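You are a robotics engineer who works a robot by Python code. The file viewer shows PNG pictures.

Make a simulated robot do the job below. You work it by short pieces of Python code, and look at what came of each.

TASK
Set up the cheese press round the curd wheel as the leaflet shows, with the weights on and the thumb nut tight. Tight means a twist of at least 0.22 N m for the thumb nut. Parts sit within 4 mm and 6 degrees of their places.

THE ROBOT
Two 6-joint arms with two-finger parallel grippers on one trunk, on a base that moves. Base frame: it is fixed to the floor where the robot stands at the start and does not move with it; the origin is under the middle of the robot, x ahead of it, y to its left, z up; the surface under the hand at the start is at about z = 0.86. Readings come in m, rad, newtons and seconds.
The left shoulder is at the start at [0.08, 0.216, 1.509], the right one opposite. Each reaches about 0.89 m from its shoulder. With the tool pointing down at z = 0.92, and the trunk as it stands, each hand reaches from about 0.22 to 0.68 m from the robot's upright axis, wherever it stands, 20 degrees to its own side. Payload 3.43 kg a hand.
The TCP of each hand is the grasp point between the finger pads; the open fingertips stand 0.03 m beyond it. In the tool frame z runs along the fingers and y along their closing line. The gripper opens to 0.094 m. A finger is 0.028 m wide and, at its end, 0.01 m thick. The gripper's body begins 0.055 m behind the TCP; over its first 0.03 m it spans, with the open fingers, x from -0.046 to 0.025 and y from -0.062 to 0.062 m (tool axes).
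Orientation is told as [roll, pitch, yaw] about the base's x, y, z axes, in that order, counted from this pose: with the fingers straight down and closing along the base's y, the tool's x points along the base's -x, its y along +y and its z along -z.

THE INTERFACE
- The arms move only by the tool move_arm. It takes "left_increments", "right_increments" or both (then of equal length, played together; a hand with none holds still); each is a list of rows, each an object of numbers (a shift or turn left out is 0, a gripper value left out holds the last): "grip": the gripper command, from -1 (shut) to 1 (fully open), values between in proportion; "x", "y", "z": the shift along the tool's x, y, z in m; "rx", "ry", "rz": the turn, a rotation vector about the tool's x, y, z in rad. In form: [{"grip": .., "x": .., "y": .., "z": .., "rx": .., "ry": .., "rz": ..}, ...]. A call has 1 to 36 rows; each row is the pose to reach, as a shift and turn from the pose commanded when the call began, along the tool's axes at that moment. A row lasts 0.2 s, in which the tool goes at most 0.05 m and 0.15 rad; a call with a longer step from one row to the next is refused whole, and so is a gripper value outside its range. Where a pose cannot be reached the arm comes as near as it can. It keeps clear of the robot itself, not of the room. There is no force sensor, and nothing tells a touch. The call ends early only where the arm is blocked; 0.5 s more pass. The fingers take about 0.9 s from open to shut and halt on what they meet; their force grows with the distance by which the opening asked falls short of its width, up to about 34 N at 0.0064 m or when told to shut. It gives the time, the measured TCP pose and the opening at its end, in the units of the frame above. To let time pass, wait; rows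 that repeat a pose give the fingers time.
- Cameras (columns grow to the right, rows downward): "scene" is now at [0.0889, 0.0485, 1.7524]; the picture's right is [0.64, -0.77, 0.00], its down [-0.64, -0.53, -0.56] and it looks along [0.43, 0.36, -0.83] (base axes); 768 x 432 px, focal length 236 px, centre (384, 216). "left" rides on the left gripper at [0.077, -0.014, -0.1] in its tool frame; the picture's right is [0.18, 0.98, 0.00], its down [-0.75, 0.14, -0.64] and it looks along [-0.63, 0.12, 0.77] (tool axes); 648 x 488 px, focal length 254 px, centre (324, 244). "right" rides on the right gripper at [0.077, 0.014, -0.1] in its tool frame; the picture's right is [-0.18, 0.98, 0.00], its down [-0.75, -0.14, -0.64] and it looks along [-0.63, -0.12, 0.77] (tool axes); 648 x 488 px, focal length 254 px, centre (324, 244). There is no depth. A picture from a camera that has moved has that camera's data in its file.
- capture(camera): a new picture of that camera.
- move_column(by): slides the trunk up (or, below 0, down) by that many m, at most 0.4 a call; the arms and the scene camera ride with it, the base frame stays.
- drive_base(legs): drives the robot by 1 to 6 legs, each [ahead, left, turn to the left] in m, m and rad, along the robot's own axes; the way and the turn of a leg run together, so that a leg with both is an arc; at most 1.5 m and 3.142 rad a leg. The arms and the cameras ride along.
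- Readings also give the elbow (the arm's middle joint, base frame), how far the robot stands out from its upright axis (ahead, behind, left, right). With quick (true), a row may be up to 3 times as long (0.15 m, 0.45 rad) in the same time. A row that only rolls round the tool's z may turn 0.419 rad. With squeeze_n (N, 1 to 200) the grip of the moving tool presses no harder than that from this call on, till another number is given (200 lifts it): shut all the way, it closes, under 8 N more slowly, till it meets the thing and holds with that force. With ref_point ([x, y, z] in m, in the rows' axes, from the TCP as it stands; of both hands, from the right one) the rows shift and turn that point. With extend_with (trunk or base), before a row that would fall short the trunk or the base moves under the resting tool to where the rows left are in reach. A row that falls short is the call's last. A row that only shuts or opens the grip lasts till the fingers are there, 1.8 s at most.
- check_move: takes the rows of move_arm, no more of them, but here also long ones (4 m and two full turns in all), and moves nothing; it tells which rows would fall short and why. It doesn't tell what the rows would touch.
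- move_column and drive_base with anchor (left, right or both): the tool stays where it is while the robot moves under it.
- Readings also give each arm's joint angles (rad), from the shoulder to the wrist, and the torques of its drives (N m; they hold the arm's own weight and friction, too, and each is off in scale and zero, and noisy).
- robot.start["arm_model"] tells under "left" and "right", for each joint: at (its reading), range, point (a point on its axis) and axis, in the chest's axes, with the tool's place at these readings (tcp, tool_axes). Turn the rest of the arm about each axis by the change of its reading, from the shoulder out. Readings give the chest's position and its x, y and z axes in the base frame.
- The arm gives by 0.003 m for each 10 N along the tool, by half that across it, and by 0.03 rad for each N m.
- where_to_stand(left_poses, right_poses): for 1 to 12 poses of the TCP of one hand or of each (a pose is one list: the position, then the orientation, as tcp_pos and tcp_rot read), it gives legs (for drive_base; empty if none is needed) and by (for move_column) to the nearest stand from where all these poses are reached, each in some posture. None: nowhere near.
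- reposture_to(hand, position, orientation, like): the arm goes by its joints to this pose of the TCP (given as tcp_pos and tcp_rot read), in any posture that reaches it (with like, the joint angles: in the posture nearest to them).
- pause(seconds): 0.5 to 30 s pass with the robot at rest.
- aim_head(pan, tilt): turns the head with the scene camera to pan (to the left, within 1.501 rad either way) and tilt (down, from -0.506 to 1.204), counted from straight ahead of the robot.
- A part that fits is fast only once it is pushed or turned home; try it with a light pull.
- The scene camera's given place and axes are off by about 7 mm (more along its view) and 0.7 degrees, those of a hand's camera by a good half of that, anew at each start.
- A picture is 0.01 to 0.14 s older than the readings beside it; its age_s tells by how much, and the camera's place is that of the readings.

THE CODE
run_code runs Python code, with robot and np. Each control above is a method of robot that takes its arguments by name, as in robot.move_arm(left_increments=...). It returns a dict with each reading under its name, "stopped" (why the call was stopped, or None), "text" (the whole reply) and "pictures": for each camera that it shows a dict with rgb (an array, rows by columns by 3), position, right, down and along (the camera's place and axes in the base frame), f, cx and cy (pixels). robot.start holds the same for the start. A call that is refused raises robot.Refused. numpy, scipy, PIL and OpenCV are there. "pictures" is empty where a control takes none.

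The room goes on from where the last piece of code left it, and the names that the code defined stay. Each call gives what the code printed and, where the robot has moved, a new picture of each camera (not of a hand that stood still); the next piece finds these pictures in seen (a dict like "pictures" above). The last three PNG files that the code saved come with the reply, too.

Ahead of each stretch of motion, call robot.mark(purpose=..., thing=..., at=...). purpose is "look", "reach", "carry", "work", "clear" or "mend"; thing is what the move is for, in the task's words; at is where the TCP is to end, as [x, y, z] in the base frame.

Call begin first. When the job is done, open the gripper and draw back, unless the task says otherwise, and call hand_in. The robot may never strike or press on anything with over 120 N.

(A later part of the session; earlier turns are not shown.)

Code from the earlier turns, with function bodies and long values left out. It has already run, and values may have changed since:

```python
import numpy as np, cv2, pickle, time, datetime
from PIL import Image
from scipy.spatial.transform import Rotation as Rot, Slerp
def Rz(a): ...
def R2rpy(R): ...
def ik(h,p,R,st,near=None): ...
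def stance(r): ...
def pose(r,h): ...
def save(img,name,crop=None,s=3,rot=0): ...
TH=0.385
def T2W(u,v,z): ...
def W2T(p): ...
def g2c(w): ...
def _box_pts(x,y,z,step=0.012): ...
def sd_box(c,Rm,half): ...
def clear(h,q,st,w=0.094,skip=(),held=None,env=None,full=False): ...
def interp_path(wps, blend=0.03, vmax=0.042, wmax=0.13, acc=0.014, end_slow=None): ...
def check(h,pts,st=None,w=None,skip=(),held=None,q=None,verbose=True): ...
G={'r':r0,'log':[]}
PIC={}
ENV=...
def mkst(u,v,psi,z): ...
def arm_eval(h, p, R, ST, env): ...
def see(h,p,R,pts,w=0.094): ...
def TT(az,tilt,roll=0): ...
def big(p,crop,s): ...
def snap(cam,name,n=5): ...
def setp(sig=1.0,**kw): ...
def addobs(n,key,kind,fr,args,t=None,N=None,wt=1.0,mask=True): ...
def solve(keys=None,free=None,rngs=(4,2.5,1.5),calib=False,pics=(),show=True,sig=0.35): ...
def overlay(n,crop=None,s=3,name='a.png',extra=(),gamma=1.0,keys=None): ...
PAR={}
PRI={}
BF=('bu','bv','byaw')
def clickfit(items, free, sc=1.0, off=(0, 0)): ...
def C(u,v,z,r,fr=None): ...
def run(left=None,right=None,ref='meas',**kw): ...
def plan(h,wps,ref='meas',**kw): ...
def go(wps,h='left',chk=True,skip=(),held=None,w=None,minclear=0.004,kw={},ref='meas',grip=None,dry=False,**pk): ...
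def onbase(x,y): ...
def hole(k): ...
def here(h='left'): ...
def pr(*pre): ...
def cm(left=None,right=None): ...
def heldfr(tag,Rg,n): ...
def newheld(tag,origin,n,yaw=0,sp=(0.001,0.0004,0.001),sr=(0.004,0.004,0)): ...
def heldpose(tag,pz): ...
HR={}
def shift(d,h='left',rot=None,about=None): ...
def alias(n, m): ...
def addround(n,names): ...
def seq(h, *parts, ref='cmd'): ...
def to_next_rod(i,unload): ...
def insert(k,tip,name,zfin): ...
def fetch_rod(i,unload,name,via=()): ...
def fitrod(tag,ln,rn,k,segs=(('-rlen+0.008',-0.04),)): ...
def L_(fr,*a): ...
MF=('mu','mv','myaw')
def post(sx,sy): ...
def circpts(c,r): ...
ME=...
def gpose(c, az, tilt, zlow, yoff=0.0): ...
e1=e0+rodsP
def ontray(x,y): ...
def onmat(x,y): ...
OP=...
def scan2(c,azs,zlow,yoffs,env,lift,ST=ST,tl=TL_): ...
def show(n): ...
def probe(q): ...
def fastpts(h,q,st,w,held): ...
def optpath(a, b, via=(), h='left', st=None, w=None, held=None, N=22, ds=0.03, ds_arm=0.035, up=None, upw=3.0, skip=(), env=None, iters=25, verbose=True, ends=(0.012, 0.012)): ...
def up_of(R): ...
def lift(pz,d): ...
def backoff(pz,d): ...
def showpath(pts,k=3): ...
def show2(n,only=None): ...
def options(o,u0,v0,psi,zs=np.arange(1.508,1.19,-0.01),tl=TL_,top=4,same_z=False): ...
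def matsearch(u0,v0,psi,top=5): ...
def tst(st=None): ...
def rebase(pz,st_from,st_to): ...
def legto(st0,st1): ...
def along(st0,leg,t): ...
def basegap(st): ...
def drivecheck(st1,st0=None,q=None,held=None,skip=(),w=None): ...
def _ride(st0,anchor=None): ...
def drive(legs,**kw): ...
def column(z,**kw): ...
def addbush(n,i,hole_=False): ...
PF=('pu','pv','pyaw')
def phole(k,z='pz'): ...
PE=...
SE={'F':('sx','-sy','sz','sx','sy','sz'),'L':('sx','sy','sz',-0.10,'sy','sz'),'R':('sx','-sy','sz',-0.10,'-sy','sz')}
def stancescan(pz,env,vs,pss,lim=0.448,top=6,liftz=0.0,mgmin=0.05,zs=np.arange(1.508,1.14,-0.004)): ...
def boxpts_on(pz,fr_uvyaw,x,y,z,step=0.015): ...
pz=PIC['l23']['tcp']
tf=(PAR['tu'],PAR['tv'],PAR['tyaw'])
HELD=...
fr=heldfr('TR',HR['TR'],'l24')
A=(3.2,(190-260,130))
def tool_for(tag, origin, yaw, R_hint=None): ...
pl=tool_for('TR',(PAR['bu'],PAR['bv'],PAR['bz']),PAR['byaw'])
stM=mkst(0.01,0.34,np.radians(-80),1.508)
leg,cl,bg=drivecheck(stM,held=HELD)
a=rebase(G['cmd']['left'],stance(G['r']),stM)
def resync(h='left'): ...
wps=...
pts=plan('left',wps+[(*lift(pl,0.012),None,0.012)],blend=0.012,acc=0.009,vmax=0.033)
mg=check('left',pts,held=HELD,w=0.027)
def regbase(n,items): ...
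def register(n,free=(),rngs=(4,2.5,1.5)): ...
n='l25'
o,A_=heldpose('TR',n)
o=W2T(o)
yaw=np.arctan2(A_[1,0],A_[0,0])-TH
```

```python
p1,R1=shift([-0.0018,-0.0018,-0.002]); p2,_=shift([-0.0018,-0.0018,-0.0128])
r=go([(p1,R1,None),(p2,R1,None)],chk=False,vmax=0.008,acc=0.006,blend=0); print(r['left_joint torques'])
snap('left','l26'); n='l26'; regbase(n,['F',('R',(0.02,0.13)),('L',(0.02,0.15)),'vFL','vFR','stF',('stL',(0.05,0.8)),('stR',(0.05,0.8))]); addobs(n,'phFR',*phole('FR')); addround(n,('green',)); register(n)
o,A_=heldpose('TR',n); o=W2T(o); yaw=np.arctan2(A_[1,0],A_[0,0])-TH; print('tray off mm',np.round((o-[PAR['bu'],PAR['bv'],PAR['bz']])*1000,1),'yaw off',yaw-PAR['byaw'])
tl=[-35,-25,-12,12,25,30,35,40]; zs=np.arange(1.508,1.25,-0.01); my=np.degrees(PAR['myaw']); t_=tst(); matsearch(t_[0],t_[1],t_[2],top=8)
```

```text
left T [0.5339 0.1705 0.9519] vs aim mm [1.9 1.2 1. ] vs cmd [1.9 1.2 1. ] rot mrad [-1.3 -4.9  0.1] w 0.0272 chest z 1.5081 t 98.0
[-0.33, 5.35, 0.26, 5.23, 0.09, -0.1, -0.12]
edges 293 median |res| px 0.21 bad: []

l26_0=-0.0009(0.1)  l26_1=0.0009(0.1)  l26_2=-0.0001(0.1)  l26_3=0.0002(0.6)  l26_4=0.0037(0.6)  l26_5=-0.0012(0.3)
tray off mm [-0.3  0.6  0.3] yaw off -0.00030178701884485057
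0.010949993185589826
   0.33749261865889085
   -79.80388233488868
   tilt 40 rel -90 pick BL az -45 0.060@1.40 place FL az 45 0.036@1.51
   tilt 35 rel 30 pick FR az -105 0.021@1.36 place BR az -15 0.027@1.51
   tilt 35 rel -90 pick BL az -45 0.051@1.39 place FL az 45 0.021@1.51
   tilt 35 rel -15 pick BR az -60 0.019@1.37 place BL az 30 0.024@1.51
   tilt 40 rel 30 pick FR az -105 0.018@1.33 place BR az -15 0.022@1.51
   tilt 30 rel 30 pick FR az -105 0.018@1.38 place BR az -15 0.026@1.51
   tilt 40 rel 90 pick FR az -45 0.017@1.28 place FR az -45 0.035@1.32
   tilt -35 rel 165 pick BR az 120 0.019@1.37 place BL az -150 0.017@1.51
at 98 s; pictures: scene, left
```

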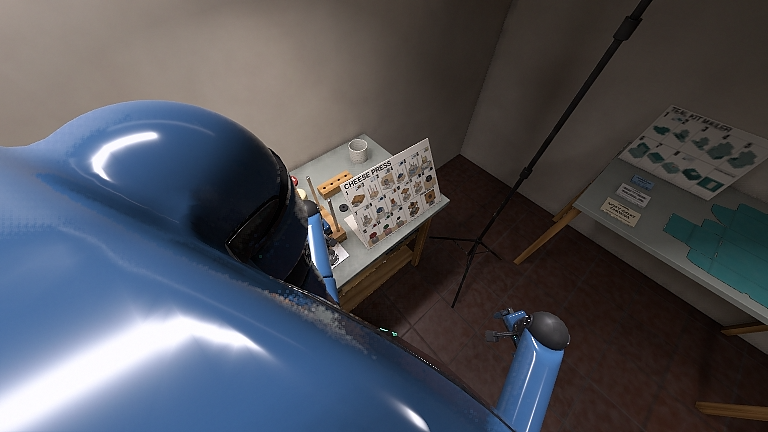

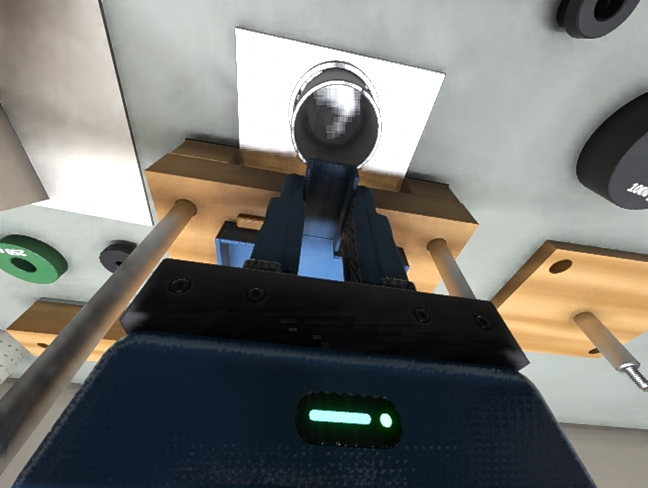

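```python
ENV['tray']=sd_box(T2W(PAR['bu'],PAR['bv'],0.926),Rz(TH+PAR['byaw']),[0.0625,0.0625,0.0095]); ENV['spout']=sd_box(T2W(*onbase(-0.088,0),0.926),Rz(TH+PAR['byaw']),[0.026,0.014,0.009])
my=np.degrees(PAR['myaw']); gM=gpose(onmat(PAR['mp'],PAR['mp']),-45+my,40,0.8775); st=stance(G['r'])
zs=np.arange(1.508,1.3,-0.004); cl,mg=arm_eval('left',*gM,np.array([[*st[:3],z] for z in zs]),e1); i=np.argmax(mg>0.08); ZT=zs[i]; DZ=st[3]-ZT; print(ZT,cl[i],mg[i])
stL=st.copy(); stL[3]=ZT; print(clear('left',ik('left',*gM,stL)[0],stL,0.032,skip=('mat',),full=True)[:5])
pc=G['cmd']['left']; pre=lift(gM,DZ+0.012)
wps=optpath(lift(pc,0.045),pre,via=[(T2W(0.58,0.172,1.09),TT(0,18)),(T2W(0.66,0.20,1.17),TT(-15,33)),(T2W(0.78,0.28,1.15),TT(-35,40))],w=0.032,ds=0.028,iters=35)
pts=seq('left',('g',g2c(0.04)),('m',[(*lift(pc,0.03),None),(*lift(pc,0.045),g2c(0.032))]+wps,dict(blend=0.012,acc=0.01,vmax=0.04)))
mg=check('left',pts); showpath(pts,3); cm(pts); see('left',*pre,dict(post=(*onmat(.047,.047),0.89),c=(*onmat(0,0),0.868),FL=(*onmat(-.047,.047),0.89)),0.032)
```

```text
1.396 0.05812806466957744 0.08392279573017802
[(0.0172, 'fing', 'spacer'), (0.0175, 'fing', 'table'), (0.0181, 'fing', 'bush1'), (0.0522, 'cam', 'table'), (0.0545, 'cam', 'plate')]
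optpath it 8 cost 8.41 len 0.53
left rows 20 joint margin (0.082, 6, array([ 0.9702, -0.0183,  2.2428, -0.1481, -1.9248,  0.341 ])) max dq (0.22, 16) 
  clear [(0.0017, 'fing', 'base', 0), (0.0046, 'fing', 'spout', 0), (0.0058, 'fing', 'cleats', 0), (0.012, 'fing', 'cup', 0), (0.0161, 'body', 'rodFR', 0)]
    [0.532 0.169 0.951] lean   0 toward  -88, cam side -180
    [0.538 0.169 1.011] lean   2 toward  -12, cam side -179
    [0.581 0.174 1.115] lean  19 toward    1, cam side  179
    [0.666 0.191 1.154] lean  32 toward  -17, cam side  166
    [0.751 0.23  1.132] lean  37 toward  -38, cam side  147
    [0.839 0.283 1.081] lean  40 toward  -45, cam side  138
    [0.898 0.32  1.038] lean  40 toward  -47, cam side  134
    [0.904 0.324 1.034] lean  40 toward  -47, cam side  133
every row is in reach
  sees: post(348,25) | not: ['c', 'FL']
at 98 s; pictures: scene
```

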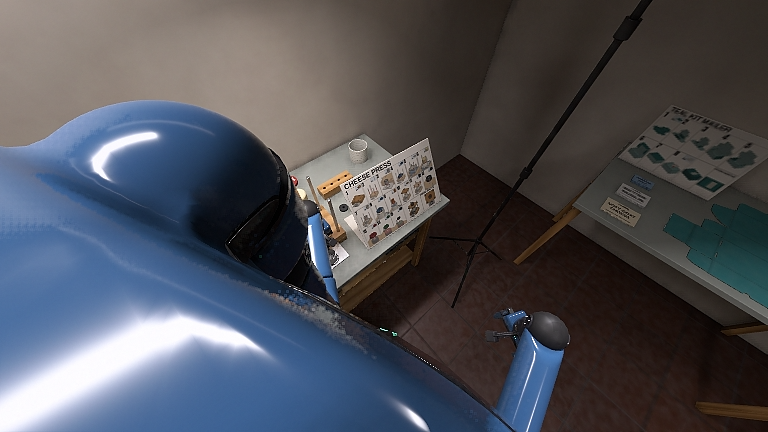

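```python
import os
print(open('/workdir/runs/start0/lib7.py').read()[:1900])
import types,inspect
fs=[k for k,v in globals().items() if isinstance(v,types.FunctionType)]
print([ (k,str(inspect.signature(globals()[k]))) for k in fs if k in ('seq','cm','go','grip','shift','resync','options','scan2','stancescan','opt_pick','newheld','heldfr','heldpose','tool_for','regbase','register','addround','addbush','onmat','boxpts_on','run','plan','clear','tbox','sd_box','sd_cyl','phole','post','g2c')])
print(fs)
print(list(ENV.keys()))
print({k:round(v,4) for k,v in PAR.items() if not (k[-2:-1]=='_' and k[-1].isdigit())})
print(BF,MF,ME,PF,PE)
print(OP)
```

```text
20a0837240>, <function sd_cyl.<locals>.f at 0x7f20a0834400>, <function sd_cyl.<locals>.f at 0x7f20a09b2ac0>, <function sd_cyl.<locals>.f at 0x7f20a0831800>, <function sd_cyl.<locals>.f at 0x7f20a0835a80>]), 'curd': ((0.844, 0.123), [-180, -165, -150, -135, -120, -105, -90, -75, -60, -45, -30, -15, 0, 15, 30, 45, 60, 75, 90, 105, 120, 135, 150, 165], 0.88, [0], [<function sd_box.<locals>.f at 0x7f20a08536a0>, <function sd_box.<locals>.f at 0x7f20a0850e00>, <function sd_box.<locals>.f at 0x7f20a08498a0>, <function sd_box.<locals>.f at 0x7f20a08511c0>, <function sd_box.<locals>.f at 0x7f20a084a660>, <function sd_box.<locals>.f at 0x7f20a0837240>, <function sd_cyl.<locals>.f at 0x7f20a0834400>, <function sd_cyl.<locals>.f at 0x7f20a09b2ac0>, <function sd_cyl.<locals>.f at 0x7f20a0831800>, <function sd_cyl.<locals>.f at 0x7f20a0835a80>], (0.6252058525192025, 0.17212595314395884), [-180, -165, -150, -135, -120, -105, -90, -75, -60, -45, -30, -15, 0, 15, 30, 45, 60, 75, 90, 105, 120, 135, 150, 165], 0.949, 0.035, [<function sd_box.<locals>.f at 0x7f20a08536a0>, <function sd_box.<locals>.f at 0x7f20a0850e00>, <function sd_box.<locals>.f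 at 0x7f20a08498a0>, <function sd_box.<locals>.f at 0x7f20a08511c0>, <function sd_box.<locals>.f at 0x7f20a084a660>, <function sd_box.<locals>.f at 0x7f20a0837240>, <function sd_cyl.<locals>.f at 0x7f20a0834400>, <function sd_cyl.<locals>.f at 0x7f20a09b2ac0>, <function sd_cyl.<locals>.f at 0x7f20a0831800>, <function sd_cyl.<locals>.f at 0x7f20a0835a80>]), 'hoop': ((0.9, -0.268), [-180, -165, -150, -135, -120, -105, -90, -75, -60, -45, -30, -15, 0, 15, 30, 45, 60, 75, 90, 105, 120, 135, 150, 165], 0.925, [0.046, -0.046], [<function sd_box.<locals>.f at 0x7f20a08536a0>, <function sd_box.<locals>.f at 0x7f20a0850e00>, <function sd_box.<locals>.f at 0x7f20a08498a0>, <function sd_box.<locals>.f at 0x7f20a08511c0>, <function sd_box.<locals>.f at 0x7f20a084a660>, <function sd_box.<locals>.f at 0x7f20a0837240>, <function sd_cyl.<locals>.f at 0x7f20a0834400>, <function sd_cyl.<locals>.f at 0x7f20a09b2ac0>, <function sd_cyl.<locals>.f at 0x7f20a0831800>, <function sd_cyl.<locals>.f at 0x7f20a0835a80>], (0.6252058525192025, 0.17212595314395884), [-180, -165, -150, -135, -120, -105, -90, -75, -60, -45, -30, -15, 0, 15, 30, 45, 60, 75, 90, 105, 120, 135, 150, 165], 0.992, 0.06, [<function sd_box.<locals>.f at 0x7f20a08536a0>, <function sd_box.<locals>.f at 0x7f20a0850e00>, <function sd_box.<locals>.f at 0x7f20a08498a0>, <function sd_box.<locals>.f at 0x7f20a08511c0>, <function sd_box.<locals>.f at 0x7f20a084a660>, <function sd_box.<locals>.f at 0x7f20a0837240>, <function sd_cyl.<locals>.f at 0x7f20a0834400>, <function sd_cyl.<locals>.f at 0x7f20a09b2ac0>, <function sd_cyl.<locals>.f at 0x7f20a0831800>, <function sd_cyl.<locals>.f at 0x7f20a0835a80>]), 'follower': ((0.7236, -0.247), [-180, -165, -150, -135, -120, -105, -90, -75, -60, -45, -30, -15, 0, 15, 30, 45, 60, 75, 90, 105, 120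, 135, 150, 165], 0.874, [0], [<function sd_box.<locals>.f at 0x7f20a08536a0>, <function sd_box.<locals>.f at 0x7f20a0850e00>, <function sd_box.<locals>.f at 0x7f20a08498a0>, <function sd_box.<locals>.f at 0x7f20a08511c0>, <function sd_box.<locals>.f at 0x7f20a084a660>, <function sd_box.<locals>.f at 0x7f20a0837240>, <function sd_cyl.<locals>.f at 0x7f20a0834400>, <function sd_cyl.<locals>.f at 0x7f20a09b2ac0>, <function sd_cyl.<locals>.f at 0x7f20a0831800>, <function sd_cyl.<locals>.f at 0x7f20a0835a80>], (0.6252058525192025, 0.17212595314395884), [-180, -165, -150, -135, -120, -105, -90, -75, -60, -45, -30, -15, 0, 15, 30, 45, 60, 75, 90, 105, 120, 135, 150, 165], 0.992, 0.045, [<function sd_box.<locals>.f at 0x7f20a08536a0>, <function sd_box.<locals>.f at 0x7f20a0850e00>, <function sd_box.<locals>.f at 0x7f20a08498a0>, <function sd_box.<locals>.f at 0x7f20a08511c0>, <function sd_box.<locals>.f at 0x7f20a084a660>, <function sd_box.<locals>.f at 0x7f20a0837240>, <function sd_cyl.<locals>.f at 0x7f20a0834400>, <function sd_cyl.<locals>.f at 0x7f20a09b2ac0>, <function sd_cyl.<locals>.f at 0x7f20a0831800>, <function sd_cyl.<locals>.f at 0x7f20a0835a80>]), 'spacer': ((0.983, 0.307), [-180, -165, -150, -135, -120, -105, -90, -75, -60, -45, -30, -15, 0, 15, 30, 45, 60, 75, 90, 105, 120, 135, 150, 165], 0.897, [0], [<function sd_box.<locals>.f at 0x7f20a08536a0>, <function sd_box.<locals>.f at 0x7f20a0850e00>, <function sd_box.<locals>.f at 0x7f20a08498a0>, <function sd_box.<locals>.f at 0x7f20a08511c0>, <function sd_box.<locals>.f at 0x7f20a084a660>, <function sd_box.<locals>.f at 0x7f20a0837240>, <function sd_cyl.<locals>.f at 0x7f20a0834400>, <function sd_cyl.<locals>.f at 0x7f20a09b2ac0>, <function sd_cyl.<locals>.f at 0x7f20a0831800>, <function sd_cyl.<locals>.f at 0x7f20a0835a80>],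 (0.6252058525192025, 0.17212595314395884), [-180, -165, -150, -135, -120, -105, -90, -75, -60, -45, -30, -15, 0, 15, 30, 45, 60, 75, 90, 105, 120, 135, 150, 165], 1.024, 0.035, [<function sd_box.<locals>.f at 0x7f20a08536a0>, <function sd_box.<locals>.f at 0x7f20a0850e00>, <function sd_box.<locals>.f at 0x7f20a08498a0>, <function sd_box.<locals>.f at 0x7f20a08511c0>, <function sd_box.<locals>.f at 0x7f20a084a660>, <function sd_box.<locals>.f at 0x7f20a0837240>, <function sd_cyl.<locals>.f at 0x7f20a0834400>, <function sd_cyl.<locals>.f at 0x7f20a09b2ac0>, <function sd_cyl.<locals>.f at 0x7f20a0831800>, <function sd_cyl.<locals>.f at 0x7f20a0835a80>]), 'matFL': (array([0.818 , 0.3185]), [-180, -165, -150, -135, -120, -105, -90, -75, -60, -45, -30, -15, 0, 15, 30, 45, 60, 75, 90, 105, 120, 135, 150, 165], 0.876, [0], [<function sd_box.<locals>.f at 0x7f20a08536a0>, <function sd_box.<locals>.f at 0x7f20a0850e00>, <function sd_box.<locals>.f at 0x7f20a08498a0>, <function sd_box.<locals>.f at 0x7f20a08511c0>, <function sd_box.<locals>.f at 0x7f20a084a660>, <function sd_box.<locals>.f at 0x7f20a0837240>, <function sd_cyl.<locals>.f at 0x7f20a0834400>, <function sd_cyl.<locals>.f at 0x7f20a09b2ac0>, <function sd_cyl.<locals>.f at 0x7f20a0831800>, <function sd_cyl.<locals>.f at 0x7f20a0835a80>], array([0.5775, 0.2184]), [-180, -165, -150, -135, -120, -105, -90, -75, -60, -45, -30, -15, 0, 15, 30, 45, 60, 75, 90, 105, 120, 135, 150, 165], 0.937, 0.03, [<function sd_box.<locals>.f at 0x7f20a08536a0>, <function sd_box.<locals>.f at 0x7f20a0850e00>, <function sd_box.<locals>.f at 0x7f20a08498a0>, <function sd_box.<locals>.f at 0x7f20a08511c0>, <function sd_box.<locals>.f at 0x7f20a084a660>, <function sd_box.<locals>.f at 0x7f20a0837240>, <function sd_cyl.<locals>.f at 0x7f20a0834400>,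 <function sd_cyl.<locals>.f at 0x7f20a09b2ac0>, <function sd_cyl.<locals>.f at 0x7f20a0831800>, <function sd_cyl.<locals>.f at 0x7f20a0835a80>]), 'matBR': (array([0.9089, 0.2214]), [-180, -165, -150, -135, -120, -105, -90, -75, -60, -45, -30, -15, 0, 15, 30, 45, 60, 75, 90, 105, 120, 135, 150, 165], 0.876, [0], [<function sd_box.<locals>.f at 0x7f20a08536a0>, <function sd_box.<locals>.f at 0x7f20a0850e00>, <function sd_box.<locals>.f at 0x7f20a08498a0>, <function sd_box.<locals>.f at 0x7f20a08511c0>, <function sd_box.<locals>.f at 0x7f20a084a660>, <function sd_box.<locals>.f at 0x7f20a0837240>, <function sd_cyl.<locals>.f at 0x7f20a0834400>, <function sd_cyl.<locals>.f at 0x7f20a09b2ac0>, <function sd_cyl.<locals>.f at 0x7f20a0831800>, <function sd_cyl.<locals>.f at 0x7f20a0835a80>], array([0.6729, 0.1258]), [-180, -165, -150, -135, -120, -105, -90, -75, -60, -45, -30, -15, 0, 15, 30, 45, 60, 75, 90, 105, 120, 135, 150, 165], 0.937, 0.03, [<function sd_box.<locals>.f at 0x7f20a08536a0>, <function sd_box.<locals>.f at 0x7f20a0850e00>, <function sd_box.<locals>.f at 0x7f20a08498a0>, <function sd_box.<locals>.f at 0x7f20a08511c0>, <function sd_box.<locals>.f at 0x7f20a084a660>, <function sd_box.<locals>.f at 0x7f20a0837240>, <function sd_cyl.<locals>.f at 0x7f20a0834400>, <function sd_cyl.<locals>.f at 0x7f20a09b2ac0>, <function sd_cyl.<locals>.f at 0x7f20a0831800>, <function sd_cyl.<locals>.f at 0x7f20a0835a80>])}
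at 98 s; pictures: none, as the robot has not moved
```

```python
print({k:round(v,4) for k,v in PAR.items() if not (k[-2:-1]=='_' and k[-1].isdigit())})
print(len(pts)); showpath(pts,2); print([round(p[2],2) if p[2] is not None else None for p in pts])
print(W2T(gM[0]),ZT,DZ,tst())
print(G['r']['text'][:1500])
```

```text
{'left0': -0.0023, 'left1': 0.0007, 'left2': -0.005, 'left3': 0.0108, 'left4': 0.0081, 'left5': 0.001, 'right0': -0.0033, 'right1': 0.0024, 'right2': 0.0062, 'right3': -0.0034, 'right4': 0.0029, 'right5': -0.0046, 'scene0': 0.009, 'scene1': 0.0091, 'scene2': 0.006, 'scene3': -0.0008, 'scene4': -0.0075, 'scene5': -0.0045, 'bu': 0.6255, 'bv': 0.1719, 'bz': 0.9174, 'hx': 0.0681, 'hy': 0.0851, 'hr': 0.0063, 'bx': 0.0899, 'by': 0.1049, 'byaw': 0.0162, 'tz': 0.8601, 'f_x': 0.0137, 'f_t': 0.0103, 'f_z': 0.0294, 'f_i': 0.0008, 'rr': 0.0059, 'rtop': 1.0962, 'kz': 0.9052, 'ku': 0.8005, 'kv': -0.0563, 'kx': 0.0301, 'ky': 0.0854, 'kyaw': 0.0133, 'r1u': 0.7995, 'r1v': 0.004, 'r1a': -0.0005, 'r1b': 0.0, 'r2u': 0.7999, 'r2v': -0.0359, 'r2a': -0.0012, 'r2b': -0.001, 'r3u': 0.8005, 'r3v': -0.0759, 'r3a': -0.0008, 'r3b': 0.0004, 'r4u': 0.801, 'r4v': -0.1159, 'r4a': -0.0014, 'r4b': -0.0001, 'hu': 0.9043, 'hv': -0.2699, 'hz': 0.9444, 'hR': 0.0481, 'redu': 0.9733, 'redv': 0.1065, 'redz': 0.8745, 'redr': 0.0387, 'wh': 0.0105, 'cuu': 0.8443, 'cuv': 0.123, 'cuz': 0.909, 'cur': 0.0401, 'spu': 0.9837, 'spv': 0.3068, 'spz': 0.9192, 'spr': 0.0235, 'sph': 0.0114, 'gru': 0.695, 'grv': -0.1112, 'grz': 0.8739, 'grr': 0.0289, 'nu': 0.6735, 'nv': -0.0114, 'nz': 0.8743, 'nr': 0.0199, 'nh': 0.005, 'fu': 0.7238, 'fv': -0.2473, 'fz': 0.87, 'fr_': 0.0435, 'fkr': 0.0107, 'fkz': 0.896, 'cpu': 0.8176, 'cpv': 0.394, 'cpz': 0.9022, 'cpr': 0.0248, 'ringx': -0.1274, 'ringy': 0.0001, 'ringz': 0.8743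, 'ringo': 0.0293, 'ringi': 0.027, 'rlen': 0.2314, 'A1x': np.float64(-0.0042), 'A1y': 0.0002, 'A1z': np.float64(-0.0056), 'A1a': -0.004, 'A1b': -0.0003, 'A1c': 0.0, 'lu': 0.5869, 'lv': 0.0226, 'lz': 1.125, 'lw': 0.4294, 'lh': 0.305, 'lyaw': -0.0397, 'lp': 0.5268, 'A2x': np.float64(-0.002), 'A2y': 0.0001, 'A2z': np.float64(-0.0041), 'A2a': 0.0016, 'A2b': 0.0019, 'A2c': 0.0, 'A3x': np.float64(-0.0048), 'A3y': 0.0001, 'A3z': np.float64(-0.0068), 'A3a': 0.0046, 'A3b': -0.0001, 'A3c': 0.0, 'A4x': np.float64(-0.0038), 'A4y': 0.0001, 'A4z': np.float64(-0.0055), 'A4a': 0.0005, 'A4b': 0.002, 'A4c': 0.0, 'tu': 0.9491, 'tv': -0.0475, 'ta': 0.0622, 'tb': 0.0621, 'th': 0.0182, 'tsw': 0.0138, 'tsl': 0.1141, 'tyaw': 1.7123, 'mu': 0.8637, 'mv': 0.2699, 'ma': 0.0571, 'mt': 0.0066, 'mp': 0.047, 'mpr': 0.0068, 'mph': 0.0304, 'mdr': 0.044, 'mdh': 0.008, 'myaw': -0.0321, 'shu': 0.4673, 'shz': 0.1851, 'b1u': 0.9206, 'b1v': 0.3742, 'b2u': 0.9921, 'b2v': 0.1992, 'b3u': 0.7537, 'b3v': 0.2141, 'b4u': 0.4194, 'b4v': 0.2915, 'bsz': 0.8828, 'bsR': 0.0138, 'bsi': 0.0065, 'bsr': 0.0088, 'bsf': 0.0083, 'pu': 0.6531, 'pv': 0.5055, 'pz': 0.874, 'phr': 0.0098, 'pinr': 0.0099, 'pinz': 0.9359, 'stz': 0.9553, 'str_': 0.0047, 'pyaw': 0.0294, 'px': 0.0879, 'py': 0.105, 'sx': -0.162, 'sy': 0.0646, 'sz': 0.8655, 'blu': 0.4759, 'blv': 0.3959, 'blz': 0.8904, 'blr': 0.0382, 'CUx': np.float64(-0.0027), 'CUy': 0.0, 'CUz': np.float64(0.0485), 'CUa': -0.0001, 'CUb': 0.0106, 'CUc': 0.0, 'cx_': 0.0651, 'cy_': 0.065, 'ch': 0.006, 'TRx': -0.0917, 'TRy': 0.0003, 'TRz': 0.0342, 'TRa': 0.0, 'TRb': 0.0, 'TRc': 0.0083, 'cqx': -0.129, 'cqy': 0.0001, 'cqz': 0.9112}
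20
    [0.532 0.169 0.951] lean   0 toward  -88, cam side -180
    [0.532 0.169 0.982] lean   0 toward  -88, cam side -180
    [0.552 0.169 1.045] lean   7 toward   -5, cam side -177
    [0.581 0.174 1.115] lean  19 toward    1, cam side  179
    [0.64  0.184 1.152] lean  29 toward  -11, cam side  172
    [0.692 0.199 1.152] lean  34 toward  -24, cam side  159
    [0.751 0.23  1.132] lean  37 toward  -38, cam side  147
    [0.81  0.265 1.1  ] lean  39 toward  -43, cam side  141
    [0.865 0.299 1.063] lean  40 toward  -46, cam side  136
    [0.898 0.32  1.038] lean  40 toward  -47, cam side  134
    [0.904 0.324 1.034] lean  40 toward  -47, cam side  133
[-0.15, -0.15, -0.32, -0.32, -0.32, -0.32, -0.32, -0.32, -0.32, -0.32, -0.32, -0.32, -0.32, -0.32, -0.32, -0.32, -0.32, -0.32, -0.32, -0.32]
[0.9042 0.3238 0.9095] 1.396 0.11210000000000009 [  0.0109   0.3375 -79.8039   1.5081]
t: 98.0
left_tcp_pos: [0.4308, 0.3585, 0.9519]
left_tcp_rot: [-0.007, -0.005, 0.393]
left_gripper_width: 0.0272
left_joint angles: [0.997, -0.094, 0.0, 1.822, 0.003, -1.723, 0.405]
left_joint torques: [-0.33, 5.35, 0.26, 5.23, 0.09, -0.1, -0.12]
left_elbow: [0.1118, 0.3649, 1.1435]
right_tcp_pos: [-0.0489, -0.1124, 0.9909]
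right_tcp_rot: [0.072, -0.129, -1.609]
right_gripper_width: 0.0937
right_joint angles: [-0.166, -0.162, 0.0, 2.005, -0.038, -1.7, 0.754]
right_joint torques: [0.35, 4.82, 0.38, 6.91, -0.1, 0.34, 0.07]
right_elbow: [-0.273, 0.148, 1.1456]
left joints allow a turn about the tool's z of: [3.316, -2.618]
trunk travel left (down, up): [-0.84, 0.0]
robot x, y, heading: [-0.1177, 0.3146, -1.006]
stands out: [0.447, 0.403, 0.539, 0.353]
chest position: [-0.1166, 0.3169, 1.5081]
chest axes: [[0.5337, -0.8457, 0.0001], [0.8457, 0.5337, 0.0002], [-0.0002, 0.0, 1.0]]
head pan, tilt: [0.689, 0.974]
at 98 s; pictures: none, as the robot has not moved
```

```python
print([(k,PIC[k]['cam']) for k in PIC])
save(PIC['l26'],'a.png',None,2)
save(PIC['s1'],'b.png',None,2)
print([f for f in os.listdir('/workdir/runs/start0/pics')][:80])
```

```text
[('s0', 'scene'), ('l0', 'left'), ('r0', 'right'), ('r1', 'right'), ('s1', 'scene'), ('l1', 'left'), ('s2', 'scene'), ('l2', 'left'), ('l3', 'left'), ('l4', 'left'), ('l5', 'left'), ('r2', 'right'), ('s3', 'scene'), ('l6', 'left'), ('r3', 'right'), ('r4', 'right'), ('l7', 'left'), ('l8', 'left'), ('l9', 'left'), ('r5', 'right'), ('r6', 'right'), ('l10', 'left'), ('l11', 'left'), ('r7', 'right'), ('r8', 'right'), ('l12', 'left'), ('l13', 'left'), ('r9', 'right'), ('r10', 'right'), ('s4', 'scene'), ('l14', 'left'), ('s4g', 'scene'), ('l15', 'left'), ('s5', 'scene'), ('r11', 'right'), ('l16', 'left'), ('l17', 'left'), ('l18', 'left'), ('l19', 'left'), ('l20', 'left'), ('l21', 'left'), ('l22', 'left'), ('l23', 'left'), ('l24', 'left'), ('l25', 'left'), ('l26', 'left')]
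['147_right.json', '222_right.json', '001_scene.png', '221_right.png', '308_scene.json', '273_left.json', '088_left.png', '266_left.png', '149_right.json', '265_left.png', '162_left.png', '139_right.png', '151_right.png', '142_left.json', '168_left.png', '266_left.json', '015_scene.json', '175_scene.json', '054_left.png', '093_right.json', '065_left.png', '020_scene.png', '078_right.png', '281_left.png', '289_left.json', '263_right.png', '001_right.png', '190_left.json', '251_left.json', '025_left.png', '253_left.json', '188_left.png', '241_left.json', '170_right.json', '212_left.png', '139_left.png', '263_left.json', '015_right.json', '065_scene.json', '301_scene.json', '060_left.json', '070_left.json', '292_right.png', '185_scene.json', '070_left.png', '148_right.json', '292_left.png', '092_right.png', '044_left.png', '132_right.json', '101_right.png', '232_scene.png', '157_right.png', '080_scene.png', '180_right.json', '024_left.png', '187_scene.png', '137_left.json', '058_right.png', '154_right.png', '114_left.json', '229_left.png', '049_right.json', '166_left.json', '163_left.json', '083_scene.json', '063_left.json', '254_left.png', '084_scene.png', '069_left.png', '095_right.png', '100_right.png', '254_scene.png', '193_left.png', '224_right.json', '058_left.png', '263_scene.json', '099_right.png', '183_scene.png', '249_left.png']
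at 98 s; pictures: a.png, b.png
```

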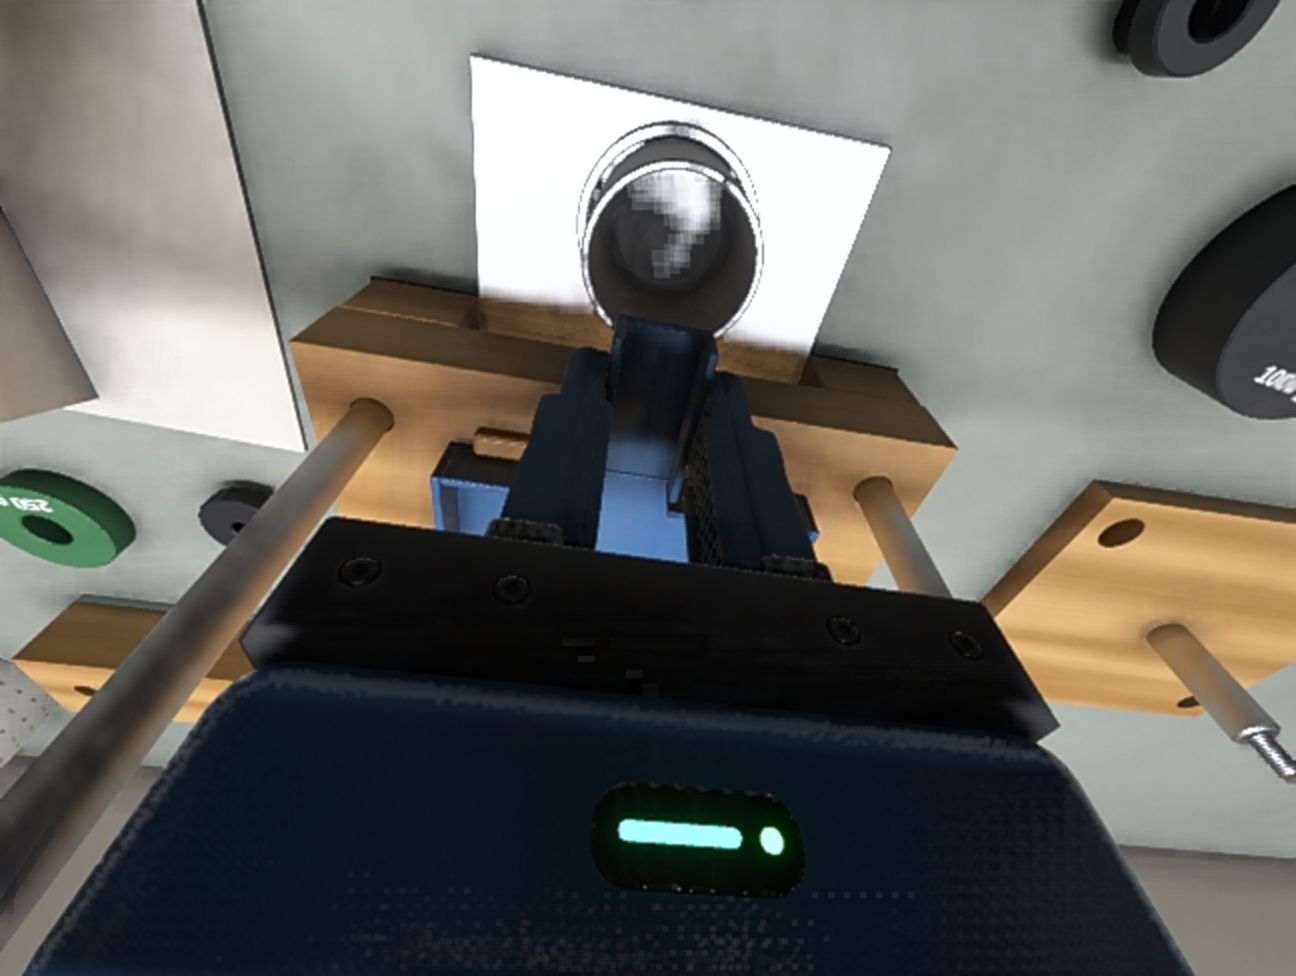

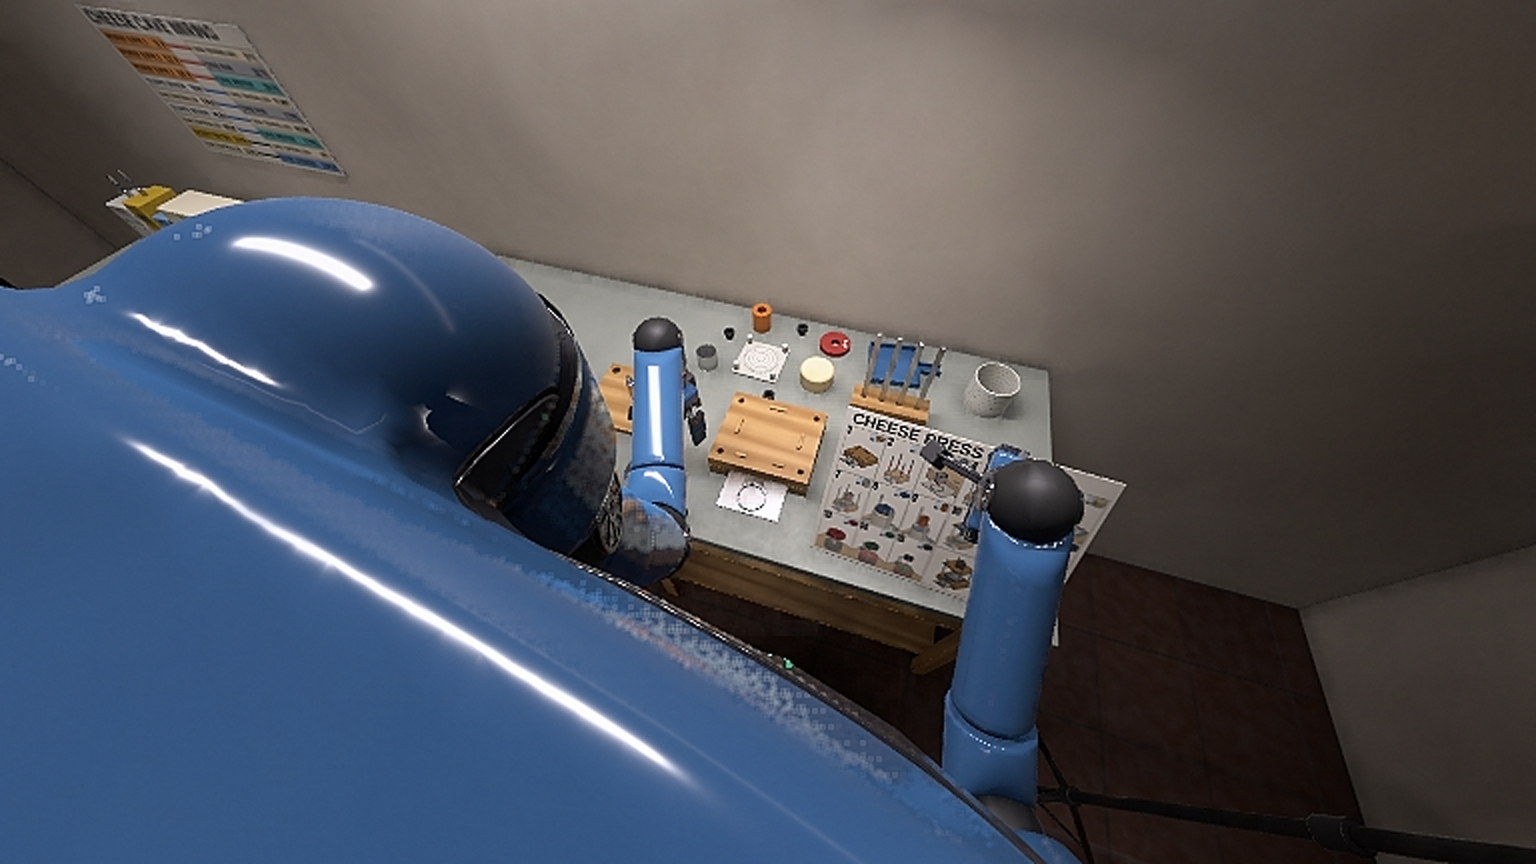

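```python
check('left',pts,skip=('spout','tray'))
robot.mark(purpose='reach',thing='drain mat',at=[float(x) for x in gM[0]])
r=run(left=pts)
snap('left','l27'); save(PIC['l27'],'a.png',None,2)
```

```text
left rows 20 joint margin (0.082, 6, array([ 0.9702, -0.0183,  2.2428, -0.1481, -1.9248,  0.341 ])) max dq (0.22, 16) 
  clear [(0.0017, 'fing', 'base', 0), (0.0058, 'fing', 'cleats', 0), (0.012, 'fing', 'cup', 0), (0.0161, 'body', 'rodFR', 0), (0.0179, 'body', 'rodFL', 3)]
left T [0.9068 0.3251 1.0345] vs aim mm [2.5 1.2 0.9] vs cmd [2.5 1.2 0.9] rot mrad [-3.7 -0.3  2.6] w 0.0321 chest z 1.508 t 103.0
at 103 s; pictures: scene, left, a.png
```

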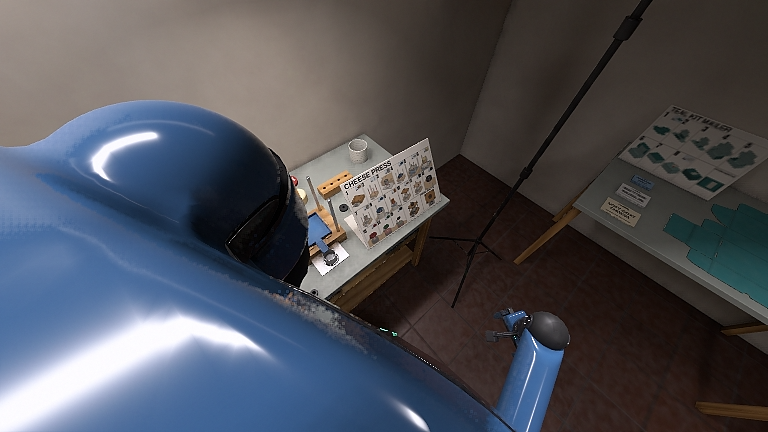

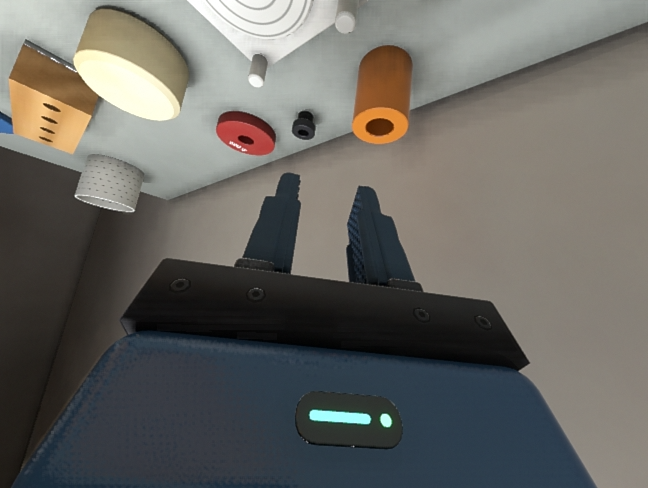

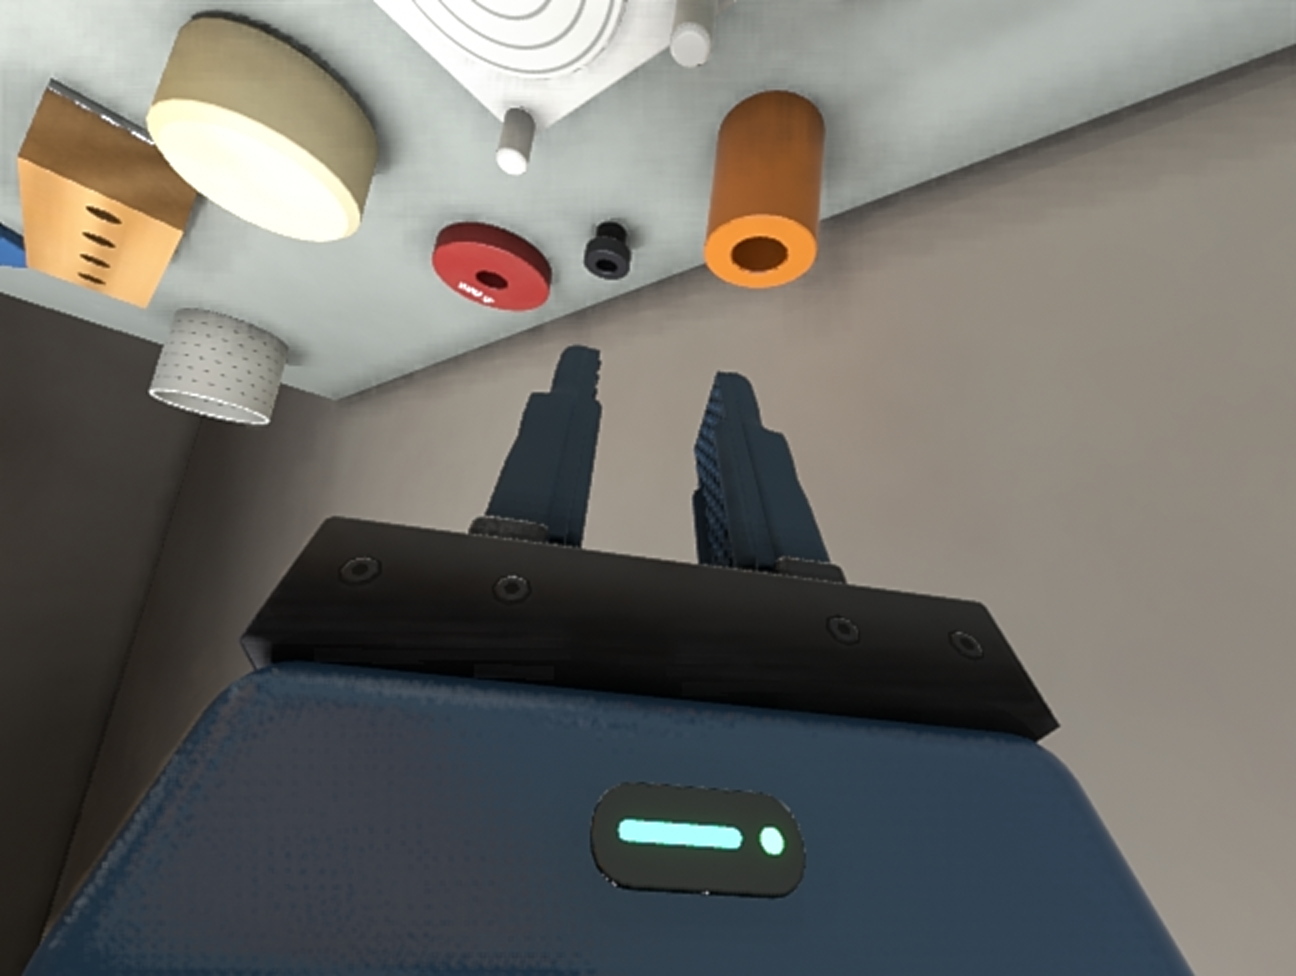

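```python
print(post(1,1),onmat(0.047,0.047))
ex=[C('mp','mp','tz+mph','mpr',MF),C('mp','-mp','tz+mph','mpr',MF),C('cuu','cuv','cuz','cur'),C('spu','spv','spz','spr'),C('redu','redv','redz','redr'),C('b2u','b2v','bsz','bsR'),C('hu','hv','hz','hR'),('line',MF,ME['B']),('line',MF,ME['R']),C(0,0,'tz+mdh','mdr',MF)]
overlay('l27',(40,0,440,230),3,'a.png',extra=ex)
```

```text
('circ', ('mu', 'mv', 'myaw'), ('1*mp', '1*mp', 'tz+mph', 'mpr')) [0.9122 0.3153]
at 103 s; pictures: a.png
```

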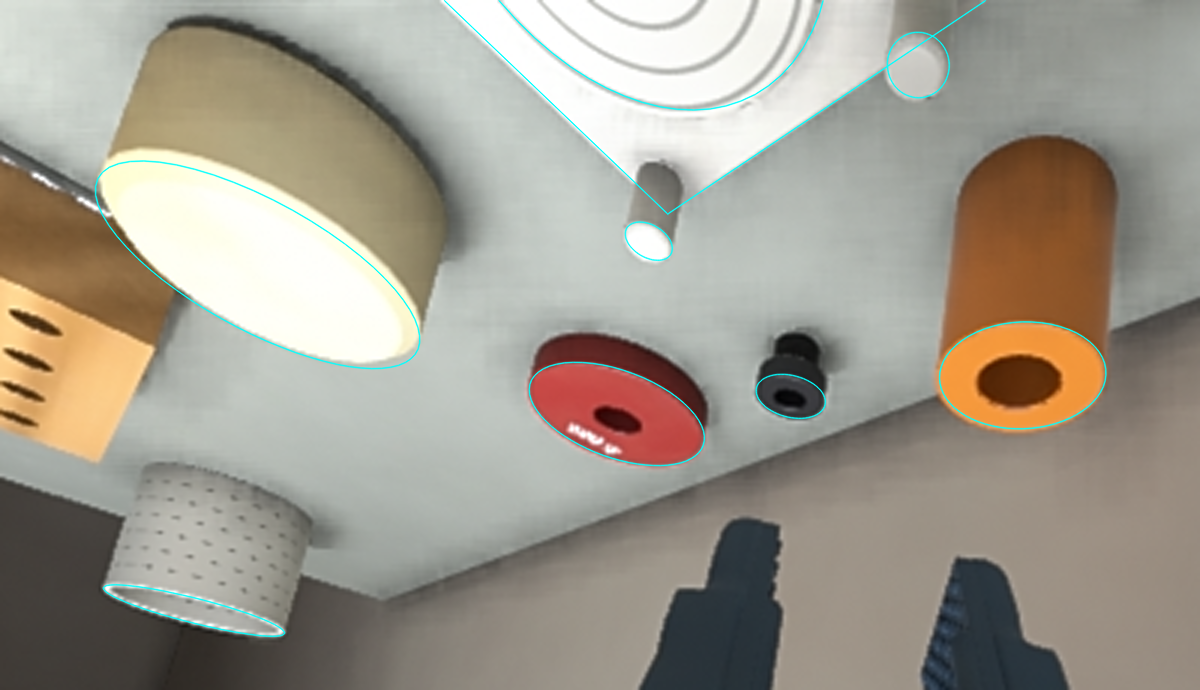

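```python
st1=stance(G['r']).copy(); st1[3]=ZT
drivecheck(st1,skip=('mat',))
r=column(ZT)
snap('left','l28')
overlay('l28',(140,0,520,260),3,'a.png',extra=ex)
print('aim',W2T(gM[0]),'now',here())
```

```text
leg [0. 0. 0.] left (0.0142, 'fing', 'spacer', np.float64(0.92)) right (0.4076, 'fing', 'table') base 0.15
stance [  0.01     0.338  -79.8039   1.3951] left T [0.9071 0.3258 0.9234] vs cmd [4.3 1.3 2.7] [-4.  -1.3  0.9] t 104.9
aim [0.9042 0.3238 0.9095] now [0.9071 0.3258 0.9234]
at 105 s; pictures: scene, right, left, a.png
```

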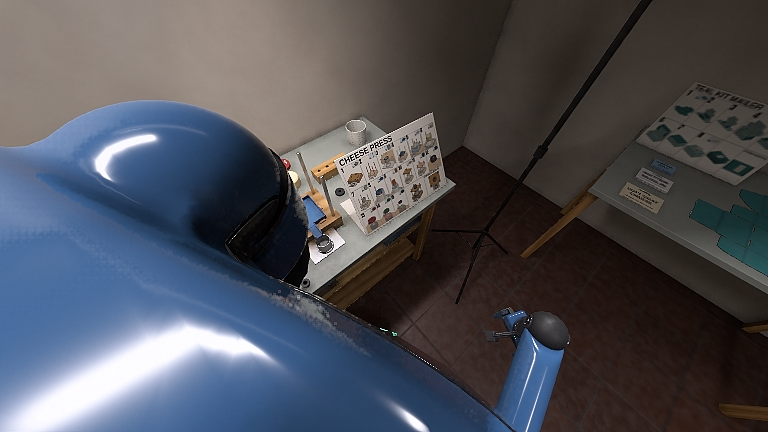

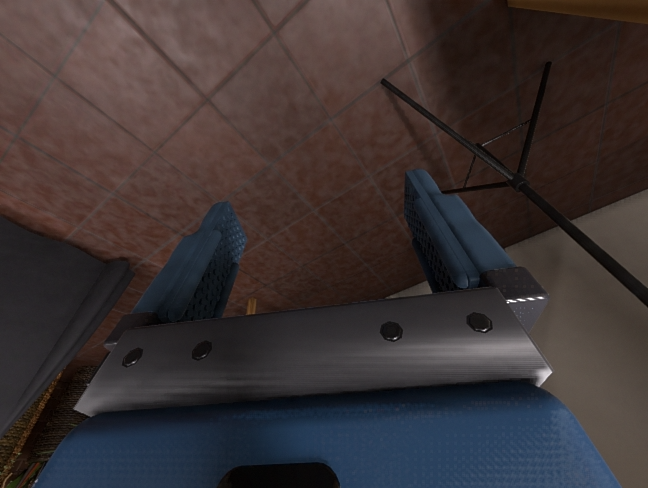

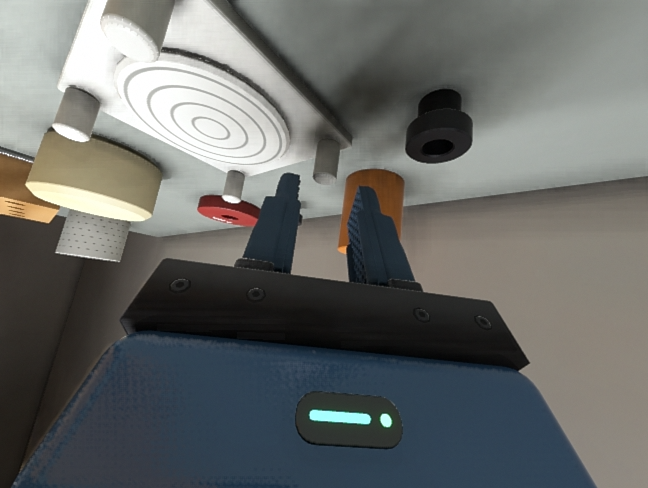

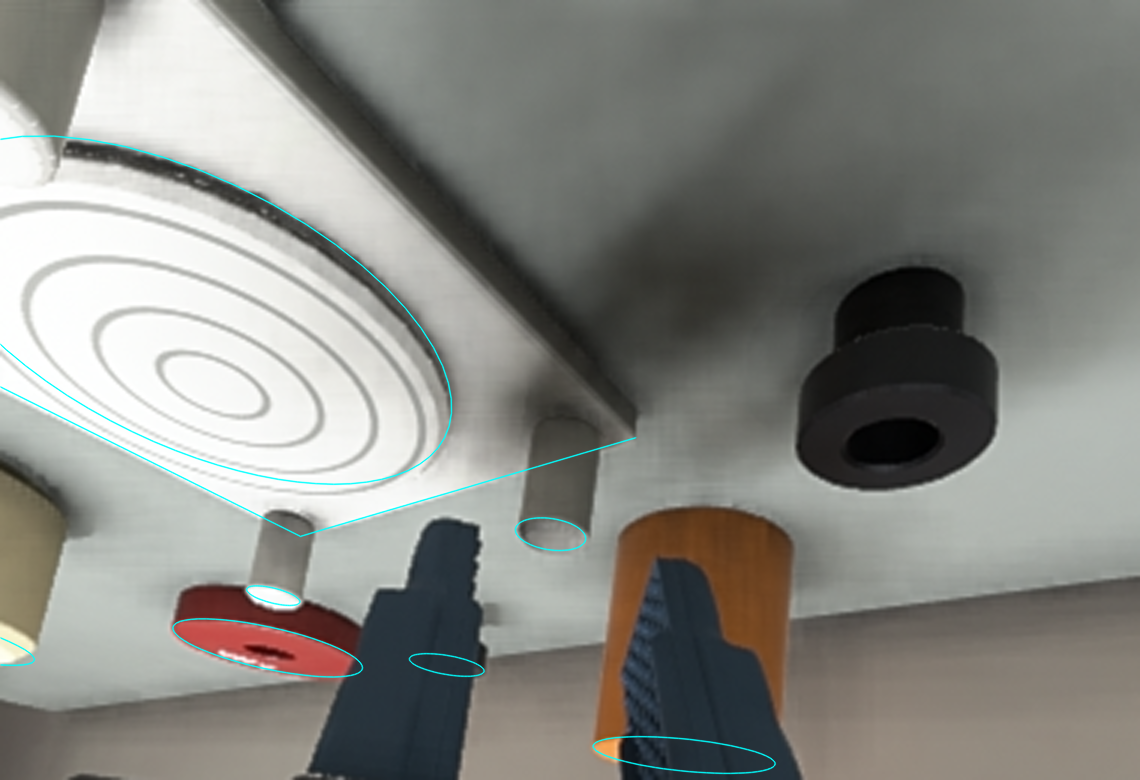

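```python
setp(mdh=(0.013,0.01),mdr=(0.042,0.01),mr1=(0.009,0.01),mr2=(0.018,0.01),mr3=(0.027,0.01),mr4=(0.036,0.01))
o=(140,0)
clickfit([('l28',C(0,0,'tz+mdh','mr1',MF),[(157,368),(265,400),(210,353),(220,416)],3,o),
('l28',C(0,0,'tz+mdh','mr2',MF),[(94,340),(322,412),(160,311),(250,445)],3,o),
('l28',C(0,0,'tz+mdh','mr3',MF),[(24,305),(375,420),(110,259),(280,472)],3,o),
('l28',C(0,0,'tz+mdh','mr4',MF),[(60,205),(422,420),(300,492),(250,250)],3,o)],['mdh','mr1','mr2','mr3','mr4'])
ex2=[C(0,0,'tz+mdh',k,MF) for k in ('mr1','mr2','mr3','mr4')]+[C(0,0,'tz+mt',0.0435,MF),C(0,0,'tz+mdh',0.041,MF)]
overlay('l28',(90,30,330,190),5,'a.png',extra=ex2,gamma=2.5)
im=big(PIC['l28'],(90,30,330,190),5); Image.fromarray((255*(im/255.)**3).astype(np.uint8)).save('b.png')
```

```text
{'mdh': 0.0132, 'mr1': 0.0096, 'mr2': 0.0195, 'mr3': 0.0297, 'mr4': 0.0391} max res 1.2
at 105 s; pictures: a.png, b.png
```

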